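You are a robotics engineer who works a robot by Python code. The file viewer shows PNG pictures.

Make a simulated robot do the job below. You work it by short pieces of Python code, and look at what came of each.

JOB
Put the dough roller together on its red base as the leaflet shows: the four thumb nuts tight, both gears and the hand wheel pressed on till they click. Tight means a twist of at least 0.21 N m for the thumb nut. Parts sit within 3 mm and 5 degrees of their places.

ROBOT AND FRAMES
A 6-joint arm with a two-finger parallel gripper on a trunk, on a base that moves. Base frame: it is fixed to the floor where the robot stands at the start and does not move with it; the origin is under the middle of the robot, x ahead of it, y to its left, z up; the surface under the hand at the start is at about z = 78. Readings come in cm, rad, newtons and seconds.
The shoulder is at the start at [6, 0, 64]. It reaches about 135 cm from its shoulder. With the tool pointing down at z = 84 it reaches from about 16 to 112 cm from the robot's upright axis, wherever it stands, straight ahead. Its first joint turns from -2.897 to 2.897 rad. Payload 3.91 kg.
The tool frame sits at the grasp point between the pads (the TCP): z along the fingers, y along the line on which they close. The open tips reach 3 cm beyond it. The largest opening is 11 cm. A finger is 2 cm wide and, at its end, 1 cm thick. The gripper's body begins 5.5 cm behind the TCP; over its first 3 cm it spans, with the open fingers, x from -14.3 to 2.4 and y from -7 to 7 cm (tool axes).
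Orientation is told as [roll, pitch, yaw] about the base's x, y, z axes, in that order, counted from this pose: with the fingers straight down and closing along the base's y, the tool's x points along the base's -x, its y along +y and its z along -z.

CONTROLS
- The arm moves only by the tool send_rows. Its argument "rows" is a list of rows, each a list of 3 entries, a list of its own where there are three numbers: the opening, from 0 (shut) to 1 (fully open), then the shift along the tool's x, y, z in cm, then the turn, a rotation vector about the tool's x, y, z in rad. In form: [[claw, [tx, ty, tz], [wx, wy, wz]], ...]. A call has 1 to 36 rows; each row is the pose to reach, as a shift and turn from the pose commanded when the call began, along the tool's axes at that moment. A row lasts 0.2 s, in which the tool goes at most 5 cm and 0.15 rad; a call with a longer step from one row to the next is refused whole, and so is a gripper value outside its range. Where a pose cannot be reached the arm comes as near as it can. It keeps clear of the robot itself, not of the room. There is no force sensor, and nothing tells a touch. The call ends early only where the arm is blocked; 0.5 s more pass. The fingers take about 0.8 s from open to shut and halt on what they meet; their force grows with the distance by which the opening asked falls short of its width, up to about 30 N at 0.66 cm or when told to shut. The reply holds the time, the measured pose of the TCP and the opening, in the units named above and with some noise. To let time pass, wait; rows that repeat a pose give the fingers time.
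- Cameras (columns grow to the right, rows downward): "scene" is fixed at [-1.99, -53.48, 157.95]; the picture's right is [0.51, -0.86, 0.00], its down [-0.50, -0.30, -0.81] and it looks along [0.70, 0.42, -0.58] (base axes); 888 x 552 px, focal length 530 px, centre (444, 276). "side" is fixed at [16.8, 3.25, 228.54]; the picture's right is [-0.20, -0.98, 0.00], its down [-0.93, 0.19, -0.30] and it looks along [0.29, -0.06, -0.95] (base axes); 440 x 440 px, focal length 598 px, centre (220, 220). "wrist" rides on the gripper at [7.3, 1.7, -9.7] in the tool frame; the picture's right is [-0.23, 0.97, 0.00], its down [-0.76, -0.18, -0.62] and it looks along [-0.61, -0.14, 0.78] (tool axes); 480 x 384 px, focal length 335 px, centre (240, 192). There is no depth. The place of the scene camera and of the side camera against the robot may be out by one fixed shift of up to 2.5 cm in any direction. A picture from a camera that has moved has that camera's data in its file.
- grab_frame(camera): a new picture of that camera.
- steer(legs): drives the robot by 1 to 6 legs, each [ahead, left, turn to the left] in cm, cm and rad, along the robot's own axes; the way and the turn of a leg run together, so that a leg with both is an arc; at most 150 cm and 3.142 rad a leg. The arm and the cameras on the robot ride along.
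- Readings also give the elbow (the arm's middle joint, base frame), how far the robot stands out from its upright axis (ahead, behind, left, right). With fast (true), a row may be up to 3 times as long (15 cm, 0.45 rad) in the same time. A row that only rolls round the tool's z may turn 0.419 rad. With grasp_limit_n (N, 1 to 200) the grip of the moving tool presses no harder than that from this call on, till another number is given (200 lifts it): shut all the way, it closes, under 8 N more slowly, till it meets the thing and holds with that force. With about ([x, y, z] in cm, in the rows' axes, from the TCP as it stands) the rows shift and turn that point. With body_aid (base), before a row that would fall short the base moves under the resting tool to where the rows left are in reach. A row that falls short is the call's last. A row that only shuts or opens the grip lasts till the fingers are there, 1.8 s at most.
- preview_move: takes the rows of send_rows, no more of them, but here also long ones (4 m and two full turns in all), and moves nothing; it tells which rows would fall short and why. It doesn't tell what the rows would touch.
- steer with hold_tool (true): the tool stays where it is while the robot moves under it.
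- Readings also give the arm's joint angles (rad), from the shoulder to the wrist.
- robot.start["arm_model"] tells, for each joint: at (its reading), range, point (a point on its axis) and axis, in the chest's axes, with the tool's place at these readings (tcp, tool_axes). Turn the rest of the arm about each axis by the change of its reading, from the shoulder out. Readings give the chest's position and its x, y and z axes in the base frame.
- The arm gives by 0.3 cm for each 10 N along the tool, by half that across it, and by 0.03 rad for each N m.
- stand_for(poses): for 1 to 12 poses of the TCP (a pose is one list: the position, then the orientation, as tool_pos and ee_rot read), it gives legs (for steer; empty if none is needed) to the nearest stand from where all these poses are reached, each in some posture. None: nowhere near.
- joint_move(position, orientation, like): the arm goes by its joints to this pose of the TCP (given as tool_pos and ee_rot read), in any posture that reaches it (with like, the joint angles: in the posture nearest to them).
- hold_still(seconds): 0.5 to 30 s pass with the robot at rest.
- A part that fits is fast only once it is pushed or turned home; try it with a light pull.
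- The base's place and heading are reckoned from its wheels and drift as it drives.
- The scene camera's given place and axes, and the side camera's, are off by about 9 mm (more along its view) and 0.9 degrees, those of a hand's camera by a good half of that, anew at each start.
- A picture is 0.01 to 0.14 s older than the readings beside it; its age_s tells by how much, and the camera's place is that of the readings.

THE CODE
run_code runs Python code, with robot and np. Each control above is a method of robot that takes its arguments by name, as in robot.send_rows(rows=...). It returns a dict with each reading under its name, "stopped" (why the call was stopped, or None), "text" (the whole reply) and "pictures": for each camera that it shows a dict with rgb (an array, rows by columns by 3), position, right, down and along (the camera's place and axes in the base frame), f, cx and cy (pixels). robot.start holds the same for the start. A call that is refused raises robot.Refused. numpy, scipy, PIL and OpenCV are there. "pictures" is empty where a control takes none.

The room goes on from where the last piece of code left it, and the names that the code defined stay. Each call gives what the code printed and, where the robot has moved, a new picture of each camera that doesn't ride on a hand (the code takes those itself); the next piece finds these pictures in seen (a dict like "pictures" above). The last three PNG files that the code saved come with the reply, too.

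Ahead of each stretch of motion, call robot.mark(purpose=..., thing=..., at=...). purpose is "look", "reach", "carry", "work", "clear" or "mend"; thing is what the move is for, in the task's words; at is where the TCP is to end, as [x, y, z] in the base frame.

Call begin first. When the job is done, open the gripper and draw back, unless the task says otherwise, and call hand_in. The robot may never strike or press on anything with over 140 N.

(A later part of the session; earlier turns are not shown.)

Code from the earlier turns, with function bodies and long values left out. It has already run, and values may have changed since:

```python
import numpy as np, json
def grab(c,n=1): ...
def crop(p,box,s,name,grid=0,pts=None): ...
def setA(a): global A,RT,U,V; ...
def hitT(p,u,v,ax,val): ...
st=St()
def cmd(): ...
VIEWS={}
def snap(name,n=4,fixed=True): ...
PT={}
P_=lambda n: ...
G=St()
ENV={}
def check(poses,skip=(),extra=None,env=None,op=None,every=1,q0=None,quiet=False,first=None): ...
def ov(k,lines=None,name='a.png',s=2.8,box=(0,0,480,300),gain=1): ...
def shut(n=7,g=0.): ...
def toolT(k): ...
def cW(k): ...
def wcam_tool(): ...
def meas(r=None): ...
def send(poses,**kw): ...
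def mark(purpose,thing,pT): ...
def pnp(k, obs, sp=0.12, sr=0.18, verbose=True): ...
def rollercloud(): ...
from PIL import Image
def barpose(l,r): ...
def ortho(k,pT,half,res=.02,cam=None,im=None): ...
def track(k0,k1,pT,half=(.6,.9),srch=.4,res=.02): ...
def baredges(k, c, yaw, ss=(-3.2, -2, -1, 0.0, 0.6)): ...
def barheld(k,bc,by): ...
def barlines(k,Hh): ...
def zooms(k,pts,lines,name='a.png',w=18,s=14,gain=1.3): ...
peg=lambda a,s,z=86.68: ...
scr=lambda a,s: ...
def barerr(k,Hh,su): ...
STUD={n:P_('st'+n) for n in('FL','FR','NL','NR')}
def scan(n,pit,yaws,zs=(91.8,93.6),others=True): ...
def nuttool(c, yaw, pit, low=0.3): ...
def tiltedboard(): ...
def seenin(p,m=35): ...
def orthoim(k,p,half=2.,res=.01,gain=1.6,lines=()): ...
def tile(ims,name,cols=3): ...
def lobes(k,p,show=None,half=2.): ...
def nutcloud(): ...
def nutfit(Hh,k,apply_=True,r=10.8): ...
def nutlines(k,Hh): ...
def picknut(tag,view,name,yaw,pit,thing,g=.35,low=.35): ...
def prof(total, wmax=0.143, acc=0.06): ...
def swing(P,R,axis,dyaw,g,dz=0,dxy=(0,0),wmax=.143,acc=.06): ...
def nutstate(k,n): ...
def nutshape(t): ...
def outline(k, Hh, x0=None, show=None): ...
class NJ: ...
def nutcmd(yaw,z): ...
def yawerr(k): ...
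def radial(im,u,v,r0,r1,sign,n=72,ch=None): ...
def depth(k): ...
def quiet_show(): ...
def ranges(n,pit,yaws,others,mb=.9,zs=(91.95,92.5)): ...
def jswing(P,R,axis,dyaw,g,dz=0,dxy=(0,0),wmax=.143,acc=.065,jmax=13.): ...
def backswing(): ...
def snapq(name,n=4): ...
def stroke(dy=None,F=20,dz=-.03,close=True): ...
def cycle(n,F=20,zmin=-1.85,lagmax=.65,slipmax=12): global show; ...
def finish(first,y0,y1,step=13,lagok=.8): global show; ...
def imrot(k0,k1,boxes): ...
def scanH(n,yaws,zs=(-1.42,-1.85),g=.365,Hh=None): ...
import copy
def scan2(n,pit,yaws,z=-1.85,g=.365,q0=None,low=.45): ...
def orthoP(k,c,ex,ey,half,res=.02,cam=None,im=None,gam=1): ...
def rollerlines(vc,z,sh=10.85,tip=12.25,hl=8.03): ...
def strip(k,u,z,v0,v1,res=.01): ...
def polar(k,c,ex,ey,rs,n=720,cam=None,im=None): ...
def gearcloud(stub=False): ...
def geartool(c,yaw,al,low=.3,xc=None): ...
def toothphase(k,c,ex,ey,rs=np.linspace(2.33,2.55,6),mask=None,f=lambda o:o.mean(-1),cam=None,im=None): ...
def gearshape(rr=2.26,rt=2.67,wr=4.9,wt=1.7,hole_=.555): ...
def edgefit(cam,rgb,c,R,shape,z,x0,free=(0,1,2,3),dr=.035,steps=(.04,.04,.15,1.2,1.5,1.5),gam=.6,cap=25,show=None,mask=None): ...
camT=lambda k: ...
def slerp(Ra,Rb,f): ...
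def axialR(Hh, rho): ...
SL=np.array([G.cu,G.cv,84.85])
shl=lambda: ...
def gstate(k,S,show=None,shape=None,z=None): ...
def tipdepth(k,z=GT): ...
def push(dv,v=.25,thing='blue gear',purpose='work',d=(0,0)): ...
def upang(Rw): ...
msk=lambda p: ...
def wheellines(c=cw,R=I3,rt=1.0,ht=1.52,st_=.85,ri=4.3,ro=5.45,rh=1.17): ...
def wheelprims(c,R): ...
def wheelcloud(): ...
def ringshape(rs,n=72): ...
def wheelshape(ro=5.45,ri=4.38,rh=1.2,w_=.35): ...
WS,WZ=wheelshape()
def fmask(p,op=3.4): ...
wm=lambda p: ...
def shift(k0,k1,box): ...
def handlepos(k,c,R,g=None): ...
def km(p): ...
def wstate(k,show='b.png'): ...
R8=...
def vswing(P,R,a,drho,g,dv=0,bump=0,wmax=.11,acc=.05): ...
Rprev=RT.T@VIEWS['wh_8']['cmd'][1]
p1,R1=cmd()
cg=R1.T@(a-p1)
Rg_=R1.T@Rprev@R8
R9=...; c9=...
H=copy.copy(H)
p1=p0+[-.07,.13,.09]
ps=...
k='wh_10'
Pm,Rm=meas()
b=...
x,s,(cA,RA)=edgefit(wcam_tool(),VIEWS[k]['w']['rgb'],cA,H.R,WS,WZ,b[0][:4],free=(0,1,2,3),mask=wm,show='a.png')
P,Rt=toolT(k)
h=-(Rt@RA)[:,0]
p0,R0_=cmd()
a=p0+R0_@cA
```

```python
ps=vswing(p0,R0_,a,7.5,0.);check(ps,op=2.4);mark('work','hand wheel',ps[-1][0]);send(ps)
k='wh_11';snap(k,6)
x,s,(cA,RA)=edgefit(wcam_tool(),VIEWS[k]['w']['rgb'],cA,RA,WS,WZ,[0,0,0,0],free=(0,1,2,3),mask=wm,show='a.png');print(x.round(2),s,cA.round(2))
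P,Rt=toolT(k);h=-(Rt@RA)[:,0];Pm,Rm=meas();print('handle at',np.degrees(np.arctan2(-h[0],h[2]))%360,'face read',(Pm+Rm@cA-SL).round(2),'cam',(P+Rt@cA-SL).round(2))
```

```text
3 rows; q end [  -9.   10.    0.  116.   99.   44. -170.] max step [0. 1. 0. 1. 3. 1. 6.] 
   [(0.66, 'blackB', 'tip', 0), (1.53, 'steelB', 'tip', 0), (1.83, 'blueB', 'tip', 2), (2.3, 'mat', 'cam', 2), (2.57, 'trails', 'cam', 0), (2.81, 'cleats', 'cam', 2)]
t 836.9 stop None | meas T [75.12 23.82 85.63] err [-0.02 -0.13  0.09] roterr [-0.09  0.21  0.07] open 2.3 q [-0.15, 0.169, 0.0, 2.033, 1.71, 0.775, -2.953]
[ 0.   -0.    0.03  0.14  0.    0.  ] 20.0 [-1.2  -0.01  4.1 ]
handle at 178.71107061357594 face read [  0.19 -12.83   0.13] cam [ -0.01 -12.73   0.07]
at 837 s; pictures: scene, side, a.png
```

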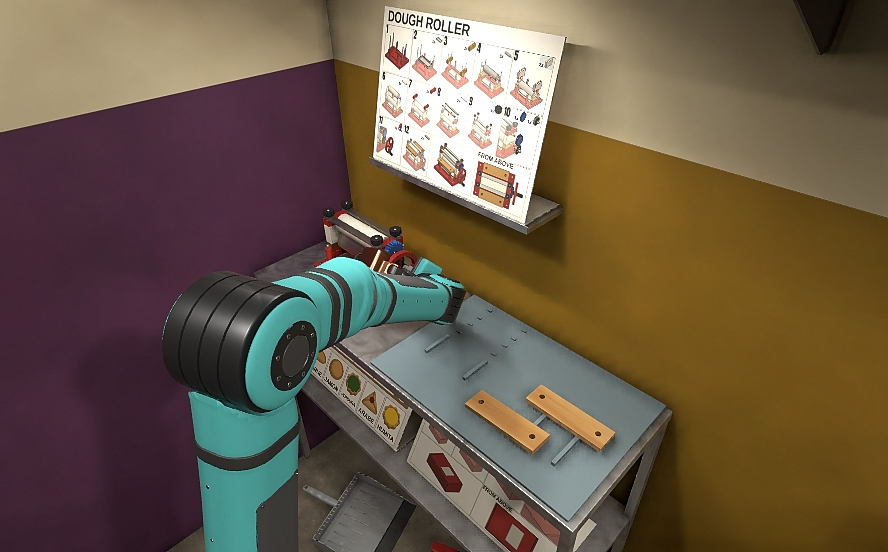

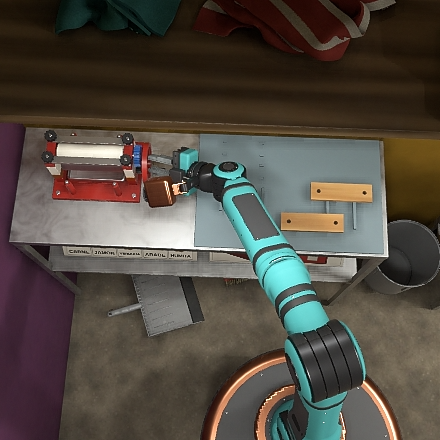

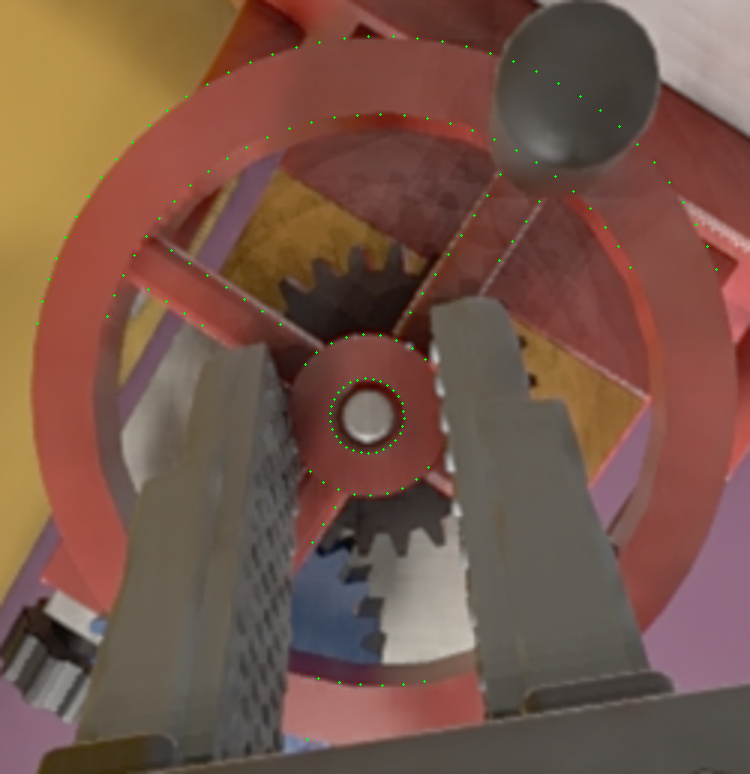

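```python
RWheel=toolT('wh_11')[1]@RA
ENV['wheelB']=wheelprims(SL+[0,-12.8,.1],RWheel)
print({n:np.round(v,2) for n,v in STUD.items()},{n:P_(n).round(2) for n in('pFL','pFR','pNL','pNR','sFL','sFR','sNL','sNR')})
print([(k_,[(p[1].round(2),p[2].round(2)) for p in ENV[k_]]) for k_ in('tieF','tieN','board1','board2','rails','nutFL','plate')])
for z in(86.68,86.9,87.17):
    pin=lambda a,s:(G.cu+a*6.6,G.cv+s*6,z)
    print(z)
    pnp('nD_3',{tuple(STUD['FL']):(250.2,162.0),'sFL':(272.4,82.7),pin(1,1):(326.7,109.9)},sp=.15,sr=.18)
    pnp('nC_3',{tuple(STUD['FL']):(298.3,32.1),pin(-1,-1):(410.2,240.8),pin(-1,1):(271.6,182.8)},sp=.15,sr=.18)
    pnp('r1_5',{tuple(STUD['NL']):(234.42,146.04),pin(-1,1):(917/2.8,555/2.8),'sNL':(736/2.8,550/2.8)},sp=.15,sr=.18)
    pnp('r2_5',{tuple(STUD['NR']):(232.29,145.44),pin(-1,1):(63/2.8,707/2.8)},sp=.15,sr=.18)
```

```text
{'FL': array([78.42, 50.3 , 93.8 ]), 'FR': array([78.38, 31.31, 93.81]), 'NL': array([72.82, 50.31, 93.79]), 'NR': array([72.78, 31.32, 93.81])} {'pFL': array([82.22, 46.78, 86.64]), 'pFR': array([82.2 , 34.78, 86.67]), 'pNL': array([69.02, 46.82, 86.66]), 'pNR': array([68.99, 34.82, 86.67]), 'sFL': array([82.64, 50.79, 79.59]), 'sFR': array([82.57, 30.79, 79.59]), 'sNL': array([68.64, 50.83, 79.59]), 'sNR': array([68.57, 30.83, 79.6 ])}
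[('tieF', [(array([78.4 , 40.82, 91.75]), array([ 0.9, 10.6,  0.2]))]), ('tieN', [(array([72.8 , 40.82, 91.75]), array([ 0.9, 10.6,  0.2]))]), ('board1', [(array([ 62.86, -15.88,  79.78]), array([2.4 , 8.  , 0.35]))]), ('board2', [(array([ 71.35, -23.65,  80.08]), array([2.42, 8.  , 0.37]))]), ('rails', [(array([ 68.35, -27.2 ,  79.22]), array([6.65, 0.35, 0.52])), (array([ 68.35, -20.27,  79.22]), array([6.65, 0.33, 0.52]))]), ('nutFL', [(array([78.42, 50.3 , 92.73]), array([1.45, 0.78])), (array([78.42, 50.3 , 92.9 ]), array([0.4 , 0.92]))]), ('plate', [(array([75.6 , 40.82, 78.71]), array([ 8.5 , 11.6 ,  0.71])), (array([71.65, 40.82, 79.7 ]), array([0.15, 5.  , 0.3 ])), (array([79.55, 40.82, 79.7 ]), array([0.15, 5.  , 0.3 ]))])]
86.68
pnp [-0.11  0.11 -0.05  0.1   0.02 -0.07] res [-0.   0.7  0.5 -0.1 -0.4 -0.7]
pnp [-0.04 -0.06  0.06  0.1  -0.06 -0.1 ] res [ 0.2  0.2  0.4 -0.4 -0.7 -0. ]
pnp [0.08 0.01 0.08 0.05 0.01 0.04] res [ 0.1 -0.  -0.3  0.3  0.2 -0.4]
pnp [ 0.02 -0.1   0.07  0.05  0.06  0.01] res [-0.  -0.   0.1 -0.1]
86.9
pnp [-0.11  0.11 -0.08  0.08  0.03 -0.05] res [-0.2  0.6  0.3 -0.1 -0.1 -0.6]
pnp [-0.08 -0.01 -0.08  0.02  0.   -0.1 ] res [ 0.1  0.1  0.5 -0.3 -0.7  0.1]
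pnp [0.08 0.03 0.   0.05 0.02 0.08] res [ 0.1 -0.1 -0.2  0.6  0.1 -0.6]
pnp [ 0.04 -0.08 -0.1   0.01 -0.05  0.02] res [ 0.1 -0.  -0.1  0. ]
87.17
pnp [-0.11  0.11 -0.13  0.06  0.04 -0.02] res [-0.3  0.5  0.1 -0.1  0.2 -0.5]
pnp [-0.12  0.06 -0.26 -0.09  0.08 -0.1 ] res [-0.1 -0.1  0.7 -0.1 -0.6  0.3]
pnp [ 0.08  0.04 -0.09  0.04  0.03  0.12] res [ 0.  -0.3  0.   1.1 -0.  -0.9]
pnp [ 0.07 -0.05 -0.31 -0.04 -0.19  0.02] res [ 0.3 -0.1 -0.4  0.1]
at 837 s; pictures: none, as the robot has not moved
```

```python
k='g2_3'
for n,px,v in(('plate bottom FR',(224,148),G.cv-11.6),('plate top FR',(239,224),G.cv-11.6),('plate top NR',(1155,64),G.cv-11.6),('ped bottom N',(878,132),G.cv-10.6),('ped top N',(895,287),G.cv-10.6),('ped top F',(490,351),G.cv-10.6),('screw top NR',(1046,130),30.83),('post top N',(1003,443),34.82)):
    print(n,hitT(cW(k),px[0]/2.8,px[1]/2.8,1,v).round(2))
k='g1_4'
for n,px,v in(('nut top NR',(850,645),31.32-1.45),('nut top FR',(590,668),31.31-1.4),('pin N',(1013,229),34.82),('post N',(1012,179),34.82),('pin F',(393,304),34.8),('post F',(384,257),34.8)):
    print(n,hitT(cW(k),px[0]/2.8,px[1]/2.8,1,v).round(2))
A=ov('g1_4',[],'a.png',gain=1.5,box=(335,45,390,100),s=12);B=ov('g1_4',[],'a.png',gain=1.5,box=(110,70,165,125),s=12);out=Image.new('RGB',(1320,660));out.paste(A,(0,0));out.paste(B,(660,0));out.save('a.png')
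ov('g1_7',[],'b.png',gain=1.6,box=(170,160,340,290),s=8)
```

```text
plate bottom FR [83.67 29.22 78.17]
plate top FR [83.69 29.22 79.53]
plate top NR [67.28 29.22 79.56]
ped bottom N [71.71 30.22 79.66]
ped top N [71.68 30.22 82.43]
ped top F [79.6  30.22 82.48]
screw top NR [68.61 30.83 80.  ]
post top N [68.94 34.82 86.13]
nut top NR [73.25 29.87 93.76]
nut top FR [77.93 29.91 93.85]
pin N [69.11 34.82 87.13]
post N [69.11 34.82 86.18]
pin F [82.18 34.8  87.11]
post F [82.18 34.8  86.12]
at 837 s; pictures: a.png, b.png
```

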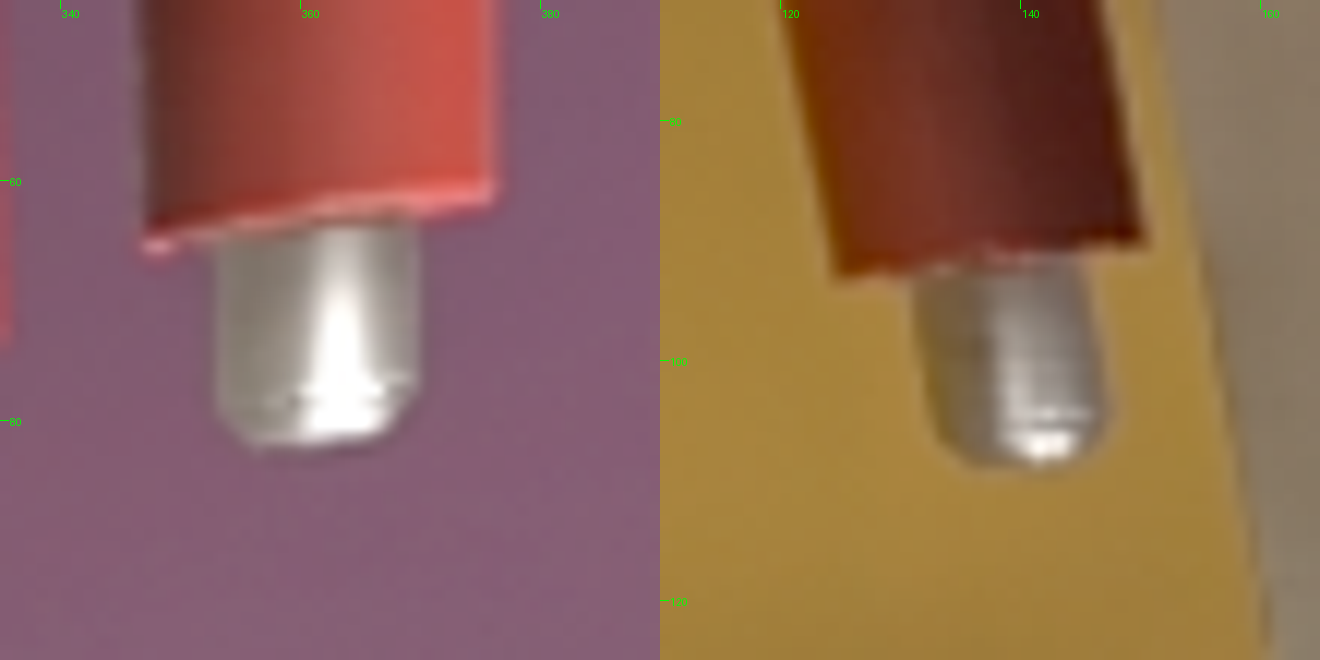

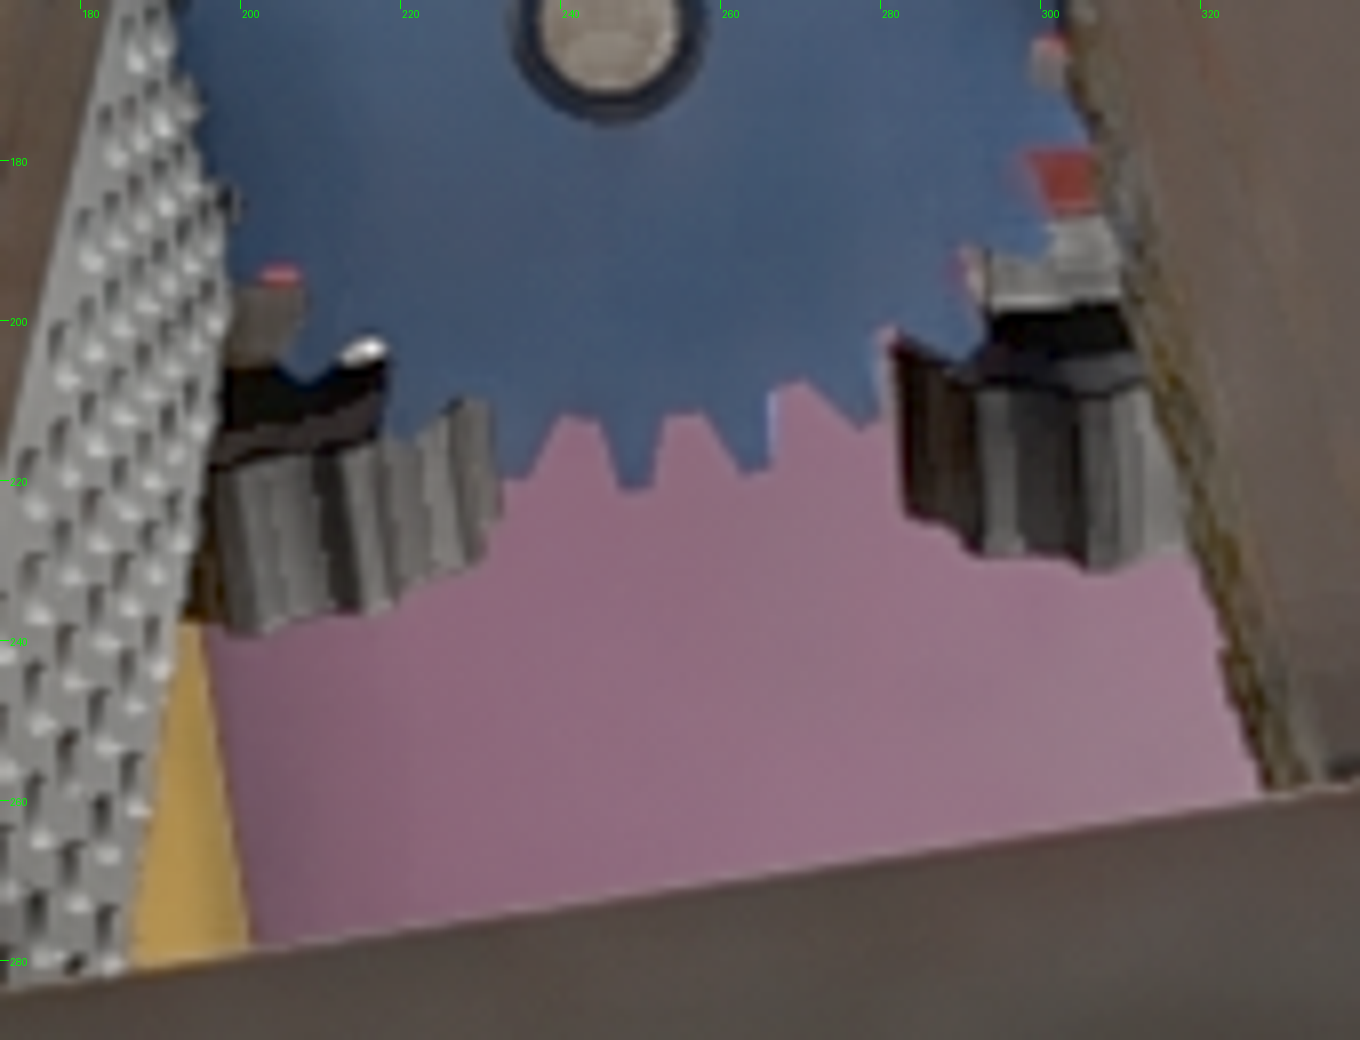

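```python
print(cmd()); print(meas())
print(list(ENV.keys()))
```

```text
(array([75.14755638, 23.95458054, 85.53890747]), array([[ 0.60408106, -0.7216243 ,  0.33814854],
       [-0.48235818,  0.00667565,  0.87594864],
       [-0.63436319, -0.6922527 , -0.34404875]]))
(array([75.12329693, 23.82196792, 85.63      ]), array([[ 0.60239433, -0.72412881,  0.33579538],
       [-0.48262112,  0.00464977,  0.8758169 ],
       [-0.63576562, -0.68964908, -0.34667886]]))
['table', 'mat', 'wall', 'lwall', 'shelf', 'leaflet', 'upper', 'plate', 'ped', 'studs', 'pegs', 'board1', 'board2', 'trayB', 'brassR', 'rails', 'brassL', 'steelB', 'whiteR', 'whiteL', 'whiteB', 'redL', 'redR', 'trails', 'tieF', 'tieN', 'nutNR', 'nutFR', 'nutFL', 'nutNL', 'blueB', 'blackB', 'cleats', 'wheelB']
at 837 s; pictures: none, as the robot has not moved
```

```python
for k in ['wall','shelf','leaflet','upper','plate','ped','studs','pegs','board1','board2','rails','tieF','tieN','nutNR','nutFR','blueB','blackB','wheelB','trayB','cleats','trails','mat']:
    print(k, ENV[k] if not isinstance(ENV[k],np.ndarray) else ENV[k].shape)
print({k:np.round(v,2) for k,v in PT.items()} if isinstance(PT,dict) else PT)
print(STUD, vars(G) if hasattr(G,'__dict__') else G)
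s=grab('scene',4);d=grab('side',4);w=grab('wrist',3)
from PIL import Image
Image.fromarray(s['rgb']).resize((1776,1104),Image.LANCZOS).save('a.png')
Image.fromarray(d['rgb']).resize((1100,1100),Image.LANCZOS).save('b.png')
Image.fromarray(w['rgb']).resize((960,768),Image.LANCZOS).save('c.png')
```

```text
23, 27.48661238, 87.48825712]), array([0.53, 0.72, 0.5 ]), array([[-0.85454147, -0.51934369,  0.00640401],
       [-0.00683018, -0.00109211, -0.99997608],
       [ 0.51933826, -0.85456477, -0.00261396]])), ('b', array([70.90958582, 27.48636823, 86.32016492]), array([0.53, 0.72, 0.5 ]), array([[-0.95983971, -0.28047588,  0.00640401],
       [-0.00688011,  0.00071288, -0.99997608],
       [ 0.2804646 , -0.95986081, -0.00261396]])), ('b', array([70.71453959, 27.48841686, 85.05860919]), array([0.53, 0.72, 0.5 ]), array([[-0.99972646, -0.0224941 ,  0.00640401],
       [-0.00646117,  0.00246929, -0.99997608],
       [ 0.02247774, -0.99974393, -0.00261396]])), ('b', array([70.85264763, 27.49261864, 83.78956285]), array([0.53, 0.72, 0.5 ]), array([[-0.97148351,  0.23702062,  0.00640401],
       [-0.00560191,  0.00405743, -0.99997608],
       [-0.23704093, -0.97149615, -0.00261396]])), ('b', array([71.3144981 , 27.49868723, 82.59950932]), array([0.53, 0.72, 0.5 ]), array([[-0.87703556,  0.48038277,  0.00640401],
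       [-0.00436089,  0.00536905, -0.99997608],
       [-0.48040567, -0.87704251, -0.00261396]])), ('b', array([72.06861665, 27.50620906, 81.56954877]), array([0.53, 0.72, 0.5 ]), array([[-0.72281909,  0.69100763,  0.00640401],
       [-0.00282268,  0.00631479, -0.99997608],
       [-0.69103154, -0.72281988, -0.00261396]])), ('b', array([73.06361136, 27.51467154, 80.76987132]), array([0.53, 0.72, 0.5 ]), array([[-0.51934369,  0.85454147,  0.00640401],
       [-0.00109211,  0.00683018, -0.99997608],
       [-0.85456477, -0.51933826, -0.00261396]])), ('b', array([74.23167497, 27.52349796, 80.25497366]), array([0.53, 0.72, 0.5 ]), array([[-0.28047588,  0.95983971,  0.00640401],
       [ 0.00071288,  0.00688011, -0.99997608],
       [-0.95986081, -0.2804646 , -0.00261396]])), ('b', array([75.49320588, 27.53208681, 80.05994522]), array([0.53, 0.72, 0.5 ]), array([[-0.0224941 ,  0.99972646,  0.00640401],
       [ 0.00246929,  0.00646117, -0.99997608],
       [-0.99974393, -0.02247774, -0.00261396]])), ('b', array([76.76223284, 27.53985279, 80.19807687]), array([0.53, 0.72, 0.5 ]), array([[ 0.23702062,  0.97148351,  0.00640401],
       [ 0.00405743,  0.00560191, -0.99997608],
       [-0.97149615,  0.23704093, -0.00261396]])), ('b', array([77.95227377, 27.54626664, 80.65995515]), array([0.53, 0.72, 0.5 ]), array([[ 0.48038277,  0.87703556,  0.00640401],
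       [ 0.00536905,  0.00436089, -0.99997608],
       [-0.87704251,  0.48040567, -0.00261396]])), ('b', array([78.98222934, 27.55089128, 81.41410383]), array([0.53, 0.72, 0.5 ]), array([[ 0.69100763,  0.72281909,  0.00640401],
       [ 0.00631479,  0.00282268, -0.99997608],
       [-0.72281988,  0.69103154, -0.00261396]])), ('b', array([79.78190978, 27.55341155, 82.40912893]), array([0.53, 0.72, 0.5 ]), array([[ 0.85454147,  0.51934369,  0.00640401],
       [ 0.00683018,  0.00109211, -0.99997608],
       [-0.51933826,  0.85456477, -0.00261396]])), ('b', array([80.29681819, 27.55365569, 83.57722112]), array([0.53, 0.72, 0.5 ]), array([[ 0.95983971,  0.28047588,  0.00640401],
       [ 0.00688011, -0.00071288, -0.99997608],
       [-0.2804646 ,  0.95986081, -0.00261396]])), ('b', array([80.49186442, 27.55160706, 84.83877685]), array([0.53, 0.72, 0.5 ]), array([[ 0.99972646,  0.0224941 ,  0.00640401],
       [ 0.00646117, -0.00246929, -0.99997608],
       [-0.02247774,  0.99974393, -0.00261396]])), ('b', array([80.35375638, 27.54740528, 86.10782319]), array([0.53, 0.72, 0.5 ]), array([[ 0.97148351, -0.23702062,  0.00640401],
       [ 0.00560191, -0.00405743, -0.99997608],
       [ 0.23704093,  0.97149615, -0.00261396]])), ('b', array([79.89190591, 27.5413367 , 87.29787673]), array([0.53, 0.72, 0.5 ]), array([[ 0.87703556, -0.48038277,  0.00640401],
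       [ 0.00436089, -0.00536905, -0.99997608],
       [ 0.48040567,  0.87704251, -0.00261396]])), ('b', array([79.13778735, 27.53381486, 88.32783727]), array([0.53, 0.72, 0.5 ]), array([[ 0.72281909, -0.69100763,  0.00640401],
       [ 0.00282268, -0.00631479, -0.99997608],
       [ 0.69103154,  0.72281988, -0.00261396]])), ('b', array([78.14279265, 27.52535238, 89.12751472]), array([0.53, 0.72, 0.5 ]), array([[ 0.51934369, -0.85454147,  0.00640401],
       [ 0.00109211, -0.00683018, -0.99997608],
       [ 0.85456477,  0.51933826, -0.00261396]])), ('b', array([76.97472904, 27.51652597, 89.64241238]), array([0.53, 0.72, 0.5 ]), array([[ 0.28047588, -0.95983971,  0.00640401],
       [-0.00071288, -0.00688011, -0.99997608],
       [ 0.95986081,  0.2804646 , -0.00261396]]))]
trayB [('b', array([75.6 , 40.87, 80.2 ]), array([3.55, 7.5 , 0.78]), array([[1., 0., 0.],
       [0., 1., 0.],
       [0., 0., 1.]]))]
cleats [('b', array([81.  ,  7.25, 78.85]), array([5. , 0.7, 0.2]), array([[1., 0., 0.],
       [0., 1., 0.],
       [0., 0., 1.]])), ('b', array([81.  , -2.7 , 78.85]), array([5. , 0.7, 0.2]), array([[1., 0., 0.],
       [0., 1., 0.],
       [0., 0., 1.]]))]
trails [('b', array([68.9 ,  7.8 , 79.17]), array([3.6 , 0.4 , 0.49]), array([[1., 0., 0.],
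       [0., 1., 0.],
       [0., 0., 1.]])), ('b', array([68.9 , -3.05, 79.17]), array([3.6 , 0.4 , 0.49]), array([[1., 0., 0.],
       [0., 1., 0.],
       [0., 0., 1.]]))]
mat [('b', array([ 71.9 , -10.  ,  78.34]), array([16.1 , 24.6 ,  0.34]), array([[1., 0., 0.],
       [0., 1., 0.],
       [0., 0., 1.]]))]
{'b1f': array([64.02, -3.  , 81.  ]), 'b1n': array([58.58, -1.68, 81.  ]), 'b2f': array([ 57.57, -46.14,  81.  ]), 'b2n': array([ 53.06, -42.8 ,  81.  ]), 'blue': array([ 71.71, -32.68,  80.  ]), 'cFR': array([88.49,  8.9 , 79.35]), 'cNL': array([77.53, 35.13, 79.33]), 'cNR': array([72.1 , 12.82, 79.4 ]), 'l1': array([ 78.29, -12.39, 117.2 ]), 'l10': array([ 76.25, -19.27, 115.71]), 'l11': array([ 77.52, -12.37, 113.67]), 'l12': array([ 75.88, -19.18, 113.66]), 'l13': array([ 80.66,  -3.6 , 118.4 ]), 'l2': array([ 76.55, -19.58, 117.2 ]), 'l3': array([ 77.2 , -12.11, 112.15]), 'l4': array([ 75.5 , -19.32, 112.13]), 'l5': array([ 77.86, -13.79, 117.07]), 'l6': array([ 76.86, -18.12, 117.08]), 'l7': array([ 76.95, -13.58, 112.28]), 'l8': array([ 75.84, -17.87, 112.29]), 'l9': array([ 77.94, -12.47, 115.7 ]), 'nA': array([ 49.29, -44.3 ,  80.23]), 'nB': array([ 50.53, -39.25,  80.24]), 'nC': array([ 53.02, -29.13,  80.24]), 'nD': array([ 66.36, -28.05,  80.24]), 'o1l': array([ 58.92, -24.21,  79.67]), 'o1r': array([ 55.91, -35.8 ,  80.59]), 'o2l': array([ 65.28, -33.69,  80.41]), 'o2r': array([ 62.42, -45.35,  80.41]), 'pFL': array([90.85, 26.37, 86.64]), 'pFR': array([88.03, 14.7 , 86.67]), 'pNL': array([78.02, 29.48, 86.66]), 'pNR': array([75.2 , 17.82, 86.67]), 'r1n': array([58.31, -7.53, 80.31]), 'r2f': array([ 59.75, -20.48,  80.32]), 'r2n': array([ 54.32, -19.15,  80.32]), 'sFL': array([92.18, 30.17, 79.59]), 'sFR': array([87.47, 10.73, 79.59]), 'sNL': array([78.58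, 33.47, 79.59]), 'sNR': array([73.86, 14.03, 79.6 ]), 'shB': array([ 73.54, -24.33, 108.68]), 'shT': array([ 73.39, -24.24, 110.36]), 'stFL': array([87.98, 30.67, 93.78]), 'stFR': array([83.51, 12.21, 93.79]), 'stNL': array([82.53, 31.99, 93.78]), 'stNR': array([78.07, 13.53, 93.8 ]), 't1l': array([67.83, -3.91, 80.07]), 't1r': array([ 63.32, -22.37,  80.05]), 't2l': array([71.72, -4.87, 80.07]), 't2r': array([ 67.13, -23.31,  80.06]), 'tabFL': array([100.1 ,  40.23,  77.66]), 'tabNR': array([ 45.05, -47.53,  77.66]), 'w1f': array([ 61.89, -11.75,  83.51]), 'w1n': array([ 56.45, -10.41,  83.53]), 'w2f': array([ 60.82, -16.12,  83.52]), 'w2n': array([ 55.38, -14.79,  83.53]), 'wheel': array([ 72.76, -43.67,  80.18]), 'r1f': array([63.72, -8.97, 80.32]), 'b2c1': array([ 68.1 , -32.33,  79.97]), 'b2c2': array([ 63.4 , -31.19,  80.13])}
{'FL': array([78.42044723, 50.30093628, 93.79974944]), 'FR': array([78.37921795, 31.30910537, 93.81015552]), 'NL': array([72.81946763, 50.3130261 , 93.7907564 ]), 'NR': array([72.77751664, 31.32259971, 93.81228216])} {'mat': 78.68, 'tab': 78.0, 'cu': 75.6, 'cv': 40.82, 'ped': 82.4, 'wall': 87.7, 'lw': 62.4, 'sh': 84.68}
at 837 s; pictures: a.png, b.png, c.png
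```

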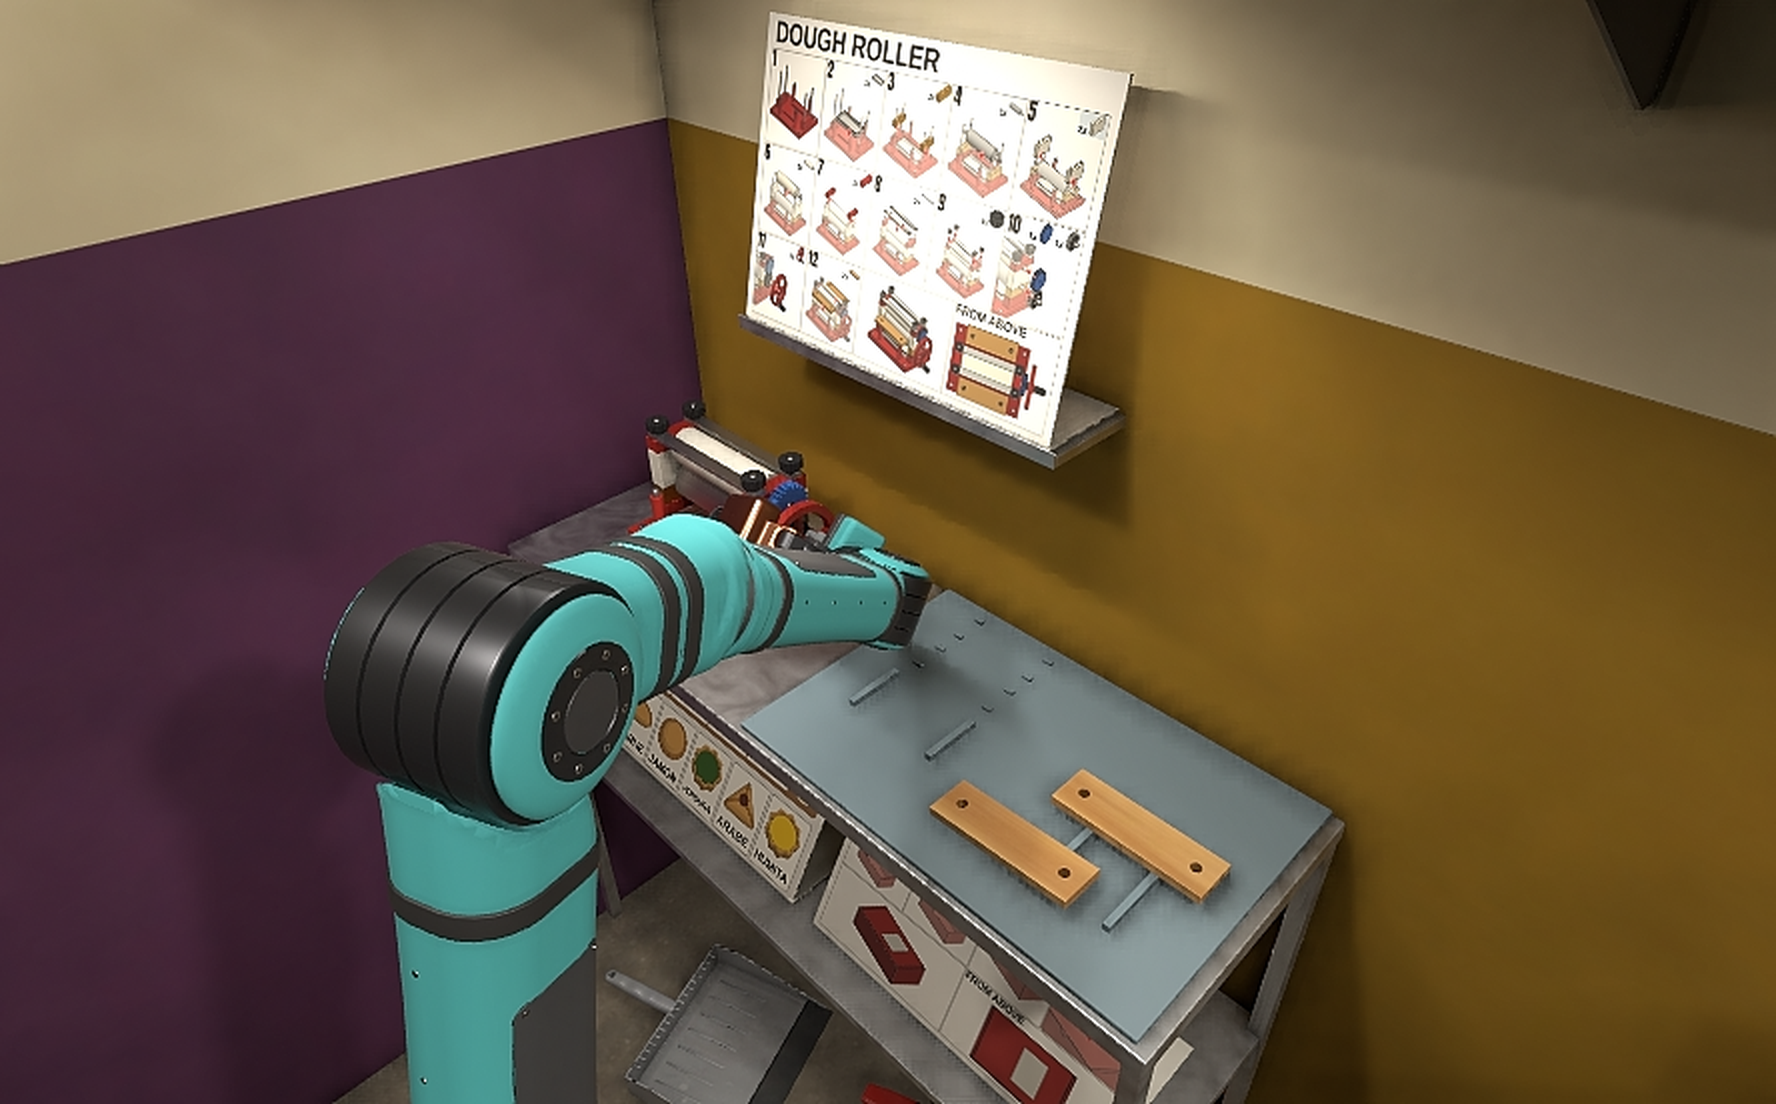

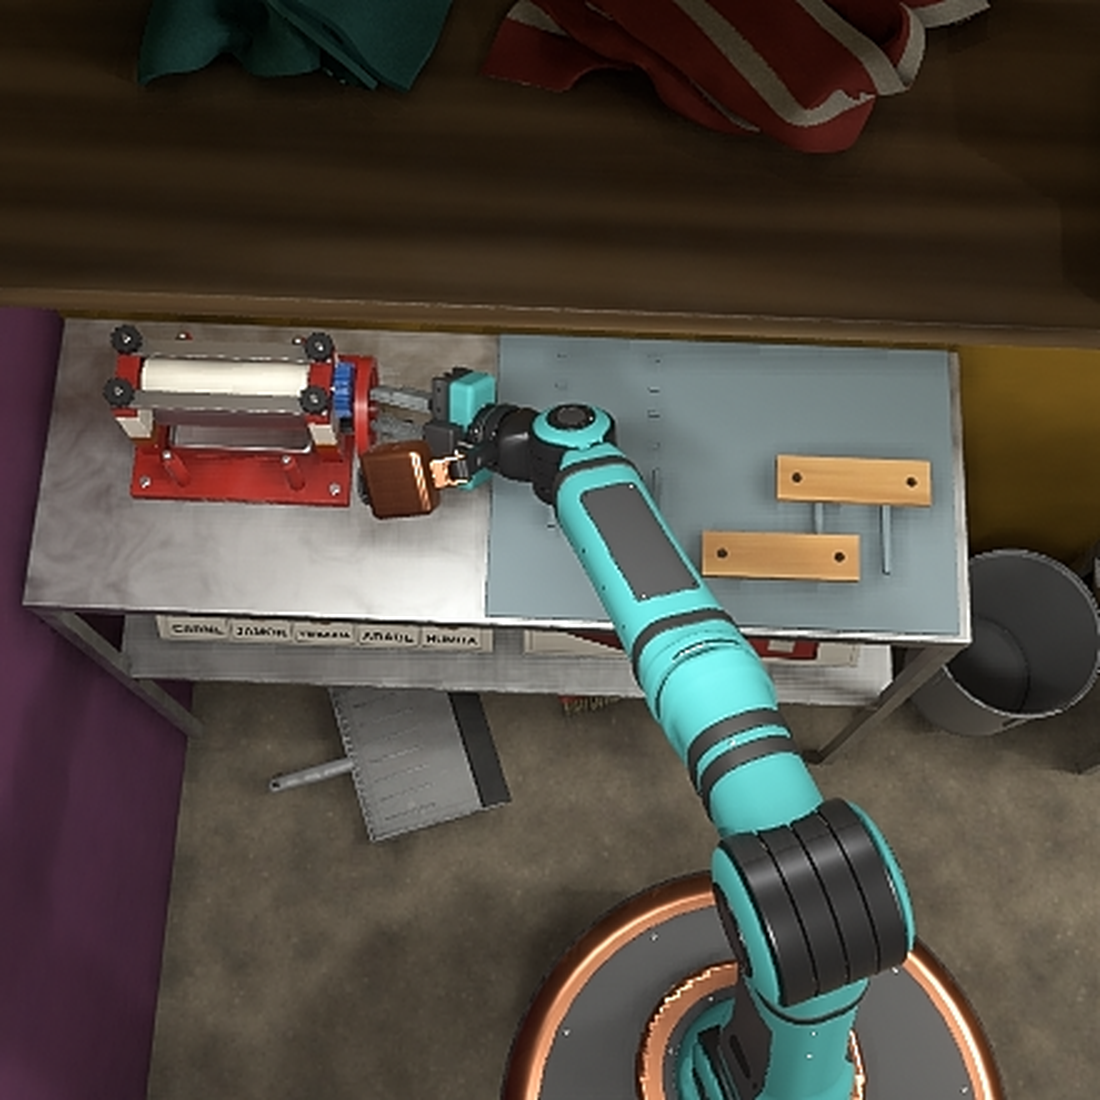

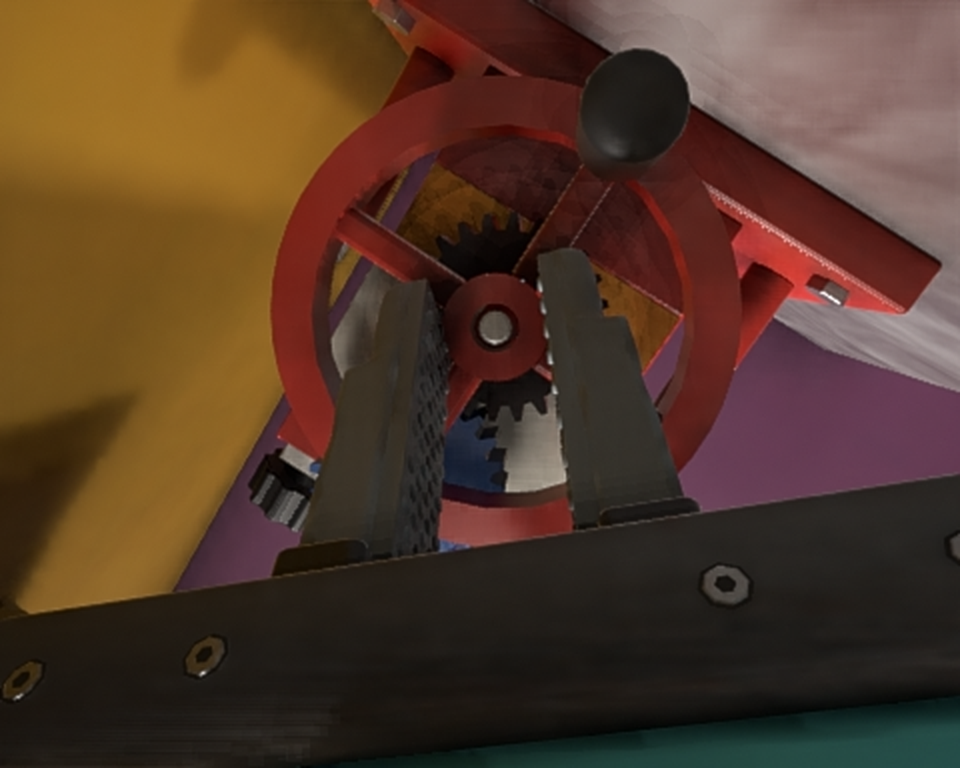

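```python
np.set_printoptions(precision=2,suppress=True,linewidth=200)
for k in ['wall','shelf','leaflet','upper','plate','ped','studs','pegs','board1','board2','rails','tieF','tieN','nutNR','nutFR','blueB','blackB','whiteB','redR','redL','whiteR','whiteL','steelB','brassR']:
    print(k, [(p[0],p[1].round(2).tolist(),np.round(p[2],2).tolist()) for p in ENV[k][:5]])
print(list(VIEWS.keys()))
print({k:P_(k).round(2).tolist() for k in ['pFL','pFR','pNL','pNR','sFL','sFR','sNL','sNR','stFL','stFR','stNL','stNR','o1l','o1r','o2l','o2r']})
print(st.g, st.r['opening'] if 'opening' in st.r else st.r.keys())
```

```text
wall [('b', [103.85, -15.0, 125.0], [16.15, 105.0, 125.0])]
shelf [('b', [82.75, 15.6, 109.68], [5.75, 22.2, 0.92])]
leaflet [('b', [81.4, 15.6, 125.3], [0.6, 21.4, 15.3])]
upper [('b', [66.52, 1.36, 166.5], [21.5, 62.0, 8.5]), ('b', [76.63, -38.74, 151.5], [11.0, 3.0, 8.5])]
plate [('b', [75.6, 40.82, 78.71], [8.5, 11.6, 0.71]), ('b', [71.65, 40.82, 79.7], [0.15, 5.0, 0.3]), ('b', [79.55, 40.82, 79.7], [0.15, 5.0, 0.3])]
ped [('b', [75.6, 31.32, 80.9], [4.0, 1.05, 1.5]), ('b', [75.6, 50.32, 80.9], [4.0, 1.05, 1.5])]
studs [('c', [72.8, 31.32, 87.95], [0.4, 6.0]), ('c', [72.8, 50.32, 87.95], [0.4, 6.0]), ('c', [78.4, 31.32, 87.95], [0.4, 6.0]), ('c', [78.4, 50.32, 87.95], [0.4, 6.0])]
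pegs [('c', [69.0, 34.82, 82.7], [0.75, 3.3]), ('c', [69.0, 46.82, 82.7], [0.75, 3.3]), ('c', [82.2, 34.82, 82.7], [0.75, 3.3]), ('c', [82.2, 46.82, 82.7], [0.75, 3.3]), ('c', [69.0, 34.82, 86.3], [0.35, 0.5])]
board1 [('b', [62.86, -15.88, 79.78], [2.4, 8.0, 0.35])]
board2 [('b', [71.35, -23.65, 80.08], [2.42, 8.0, 0.37])]
rails [('b', [68.35, -27.2, 79.22], [6.65, 0.35, 0.52]), ('b', [68.35, -20.27, 79.22], [6.65, 0.33, 0.52])]
tieF [('b', [78.4, 40.82, 91.75], [0.9, 10.6, 0.2])]
tieN [('b', [72.8, 40.82, 91.75], [0.9, 10.6, 0.2])]
nutNR [('c', [72.78, 31.32, 92.73], [1.45, 0.78]), ('c', [72.78, 31.32, 92.9], [0.4, 0.92])]
nutFR [('c', [78.38, 31.31, 92.73], [1.45, 0.78]), ('c', [78.38, 31.31, 92.9], [0.4, 0.92])]
blueB [('c', [75.6, 29.14, 89.86], [2.42, 0.65])]
blackB [('c', [75.6, 29.14, 84.99], [2.42, 0.65]), ('c', [75.6, 28.29, 84.99], [0.9, 0.2]), ('c', [75.6, 27.29, 84.99], [0.45, 0.87])]
whiteB [('c', [75.6, 40.82, 89.72], [2.39, 8.03]), ('c', [75.6, 40.97, 89.72], [0.65, 10.35]), ('c', [75.6, 29.82, 89.72], [0.45, 1.3])]
redR [('b', [75.6, 31.32, 90.62], [4.0, 1.09, 0.93])]
redL [('b', [75.6, 50.32, 90.62], [4.0, 1.09, 0.93])]
whiteR [('b', [75.6, 31.32, 87.27], [4.0, 1.09, 2.43])]
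whiteL [('b', [75.6, 50.32, 87.27], [4.0, 1.09, 2.43])]
steelB [('c', [75.58, 40.8, 84.8], [2.39, 8.03]), ('c', [75.58, 40.95, 84.8], [0.65, 10.35]), ('c', [75.58, 29.8, 84.8], [0.45, 1.3])]
brassR [('b', [75.58, 31.3, 83.56], [4.0, 1.09, 1.15])]
['start', 'leaf1', 'tray0', 'tray1', 'tray2', 'tray3', 'tray4', 'tray5', 'tray6', 'pre', 'b1_0', 'b1_1', 'b1_2', 'b1_3', 'b1_4', 'b1_5', 'b2_0', 'b2_1', 'b2_2', 'b2_3', 'b2_4', 'b2_5', 's_0', 's_1', 's_2', 's_3', 's_4', 's_5', 's_6', 'w1_0', 'w1_1', 'w1_2', 'w1_3', 'w1_5', 'w2_0', 'w2_1', 'w2_2', 'w2_3', 'w2_5', 'wr_0', 'wr_1', 'wr_2', 'wr_3', 'wr_5', 'r1_0', 'r1_1', 'r1_2', 'r1_3', 'r1_5', 'r2_0', 'r2_1', 'r2_2', 'r2_3', 'r2_5', 't2_0', 't2_1', 't2_2', 't2_3', 't2_5', 't2_6', 't1_0', 't1_1', 't1_2', 't1_3', 't1_5', 'nA_0', 'nA_1', 'nA_2', 'nA_3', 'nA_4', 'nA_5', 'nA_6', 'nA_s2', 'nA_e2', 'nA_s3', 'nA_e3', 'nA_s4', 'nA_e4', 'nA_s5', 'nA_e5', 'nA_s6', 'nA_e6', 'nA_s7', 'nA_e7', 'nA_s8', 'nA_e8', 'nA_s9', 'nA_e9', 'nA_s10', 'nA_e10', 'nA_s11', 'nA_e11', 'nA_s12', 'nA_e12', 'nA_s13', 'nA_e13', 'nA_s14', 'nA_e14', 'nA_s15', 'nA_e15', 'nB_0', 'nB_1', 'nB_2', 'nB_3', 'nB_5', 'nB_e1', 'nB_s2', 'nB_e2', 'nB_s3', 'nB_e3', 'nB_s4', 'nB_e4', 'nB_s5', 'nB_e5', 'nB_s6', 'nB_e6', 'nB_s7', 'nB_e7', 'nB_s8', 'nB_e8', 'nB_s9', 'nB_e9', 'nB_s10', 'nB_e10', 'nB_s11', 'nB_e11', 'nB_s12', 'nB_e12', 'nB_s13', 'nB_e13', 'nB_s14', 'nB_e14', 'nB_s15', 'nB_e15', 'nB_s16', 'nB_e16', 'nB_s17', 'nB_e17', 'nB_s18', 'nB_e18', 'nB_s19', 'nB_e19', 'nB_s20', 'nB_e20', 'nB_s21', 'nB_e21', 'nB_e21_26', 'nB_e21_13', 'nB_e21_0', 'nB_s22', 'nB_e22', 'nD_0', 'nD_1', 'nD_2', 'nD_3', 'nD_4', 'nD_e1', 'nD_e1f', 'nD_s2', 'nD_e2', 'nD_s3', 'nD_e3', 'nD_s4', 'nD_e4', 'nD_s5', 'nD_e5', 'nD_s6', 'nD_e6', 'nD_s7', 'nD_e7', 'nD_s8', 'nD_e8', 'nD_s9', 'nD_e9', 'nD_s10', 'nD_e10',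 'nD_s11', 'nD_e11', 'nD_s12', 'nD_e12', 'nD_s13', 'nD_e13', 'nD_s14', 'nD_e14', 'nD_s15', 'nD_e15', 'nD_s16', 'nD_e16', 'nD_s17', 'nD_e17', 'nD_s18', 'nD_e18', 'nD_s19', 'nD_e19', 'nD_s20', 'nD_e20', 'nD_s21', 'nD_e21', 'nD_s22', 'nD_e22', 'nD_s23', 'nD_e23', 'nD_e23_36', 'nD_e23_24', 'nC_0', 'nC_1', 'nC_2', 'nC_3', 'nC_4', 'nC_e1', 'nC_s2', 'nC_e2', 'nC_s3', 'nC_e3', 'nC_s4', 'nC_e4', 'nC_s5', 'nC_e5', 'nC_s6', 'nC_e6', 'nC_s7', 'nC_e7', 'nC_s8', 'nC_e8', 'nC_s9', 'nC_e9', 'nC_s10', 'nC_e10', 'nC_s11', 'nC_e11', 'nC_s12', 'nC_e12', 'nC_s13', 'nC_e13', 'nC_s14', 'nC_e14', 'nC_s15', 'nC_e15', 'nC_s16', 'nC_e16', 'nC_s17', 'nC_e17', 'nC_s18', 'nC_e18', 'nC_s19', 'nC_e19', 'nC_s20', 'nC_e20', 'nC_s21', 'nC_e21', 'nC_e21_36', 'nC_e21_24', 'g1_0', 'g1_1', 'g1_2', 'g1_3', 'g1_4', 'g1_5', 'g1_6', 'g1_7', 'g1_8', 'g2_0', 'g2_1', 'g2_2', 'g2_3', 'g2_4', 'g2_5', 'g2_6', 'g2_7', 'wh_0', 'wh_1', 'wh_1b', 'wh_2', 'wh_3', 'wh_4', 'wh_5', 'wh_6', 'wh_7', 'wh_8', 'wh_9', 'wh_10', 'wh_11']
{'pFL': [82.22, 46.78, 86.64], 'pFR': [82.2, 34.78, 86.67], 'pNL': [69.02, 46.82, 86.66], 'pNR': [68.99, 34.82, 86.67], 'sFL': [82.64, 50.79, 79.59], 'sFR': [82.57, 30.79, 79.59], 'sNL': [68.64, 50.83, 79.59], 'sNR': [68.57, 30.83, 79.6], 'stFL': [78.43, 50.29, 93.78], 'stFR': [78.38, 31.3, 93.79], 'stNL': [72.83, 50.31, 93.78], 'stNR': [72.78, 31.32, 93.8], 'o1l': [62.93, -9.84, 79.67], 'o1r': [62.71, -21.81, 80.59], 'o2l': [71.32, -17.58, 80.41], 'o2r': [71.26, -29.58, 80.41]}
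0.0 2.3
at 837 s; pictures: none, as the robot has not moved
```

```python
w=VIEWS['leaf1']['w']['rgb']
Image.fromarray(w).resize((1440,1152),Image.LANCZOS).save('a.png')
s=grab('scene',12)
crop(s,(365,110,545,220),9,'b.png')
```

```text
at 837 s; pictures: a.png, b.png
```

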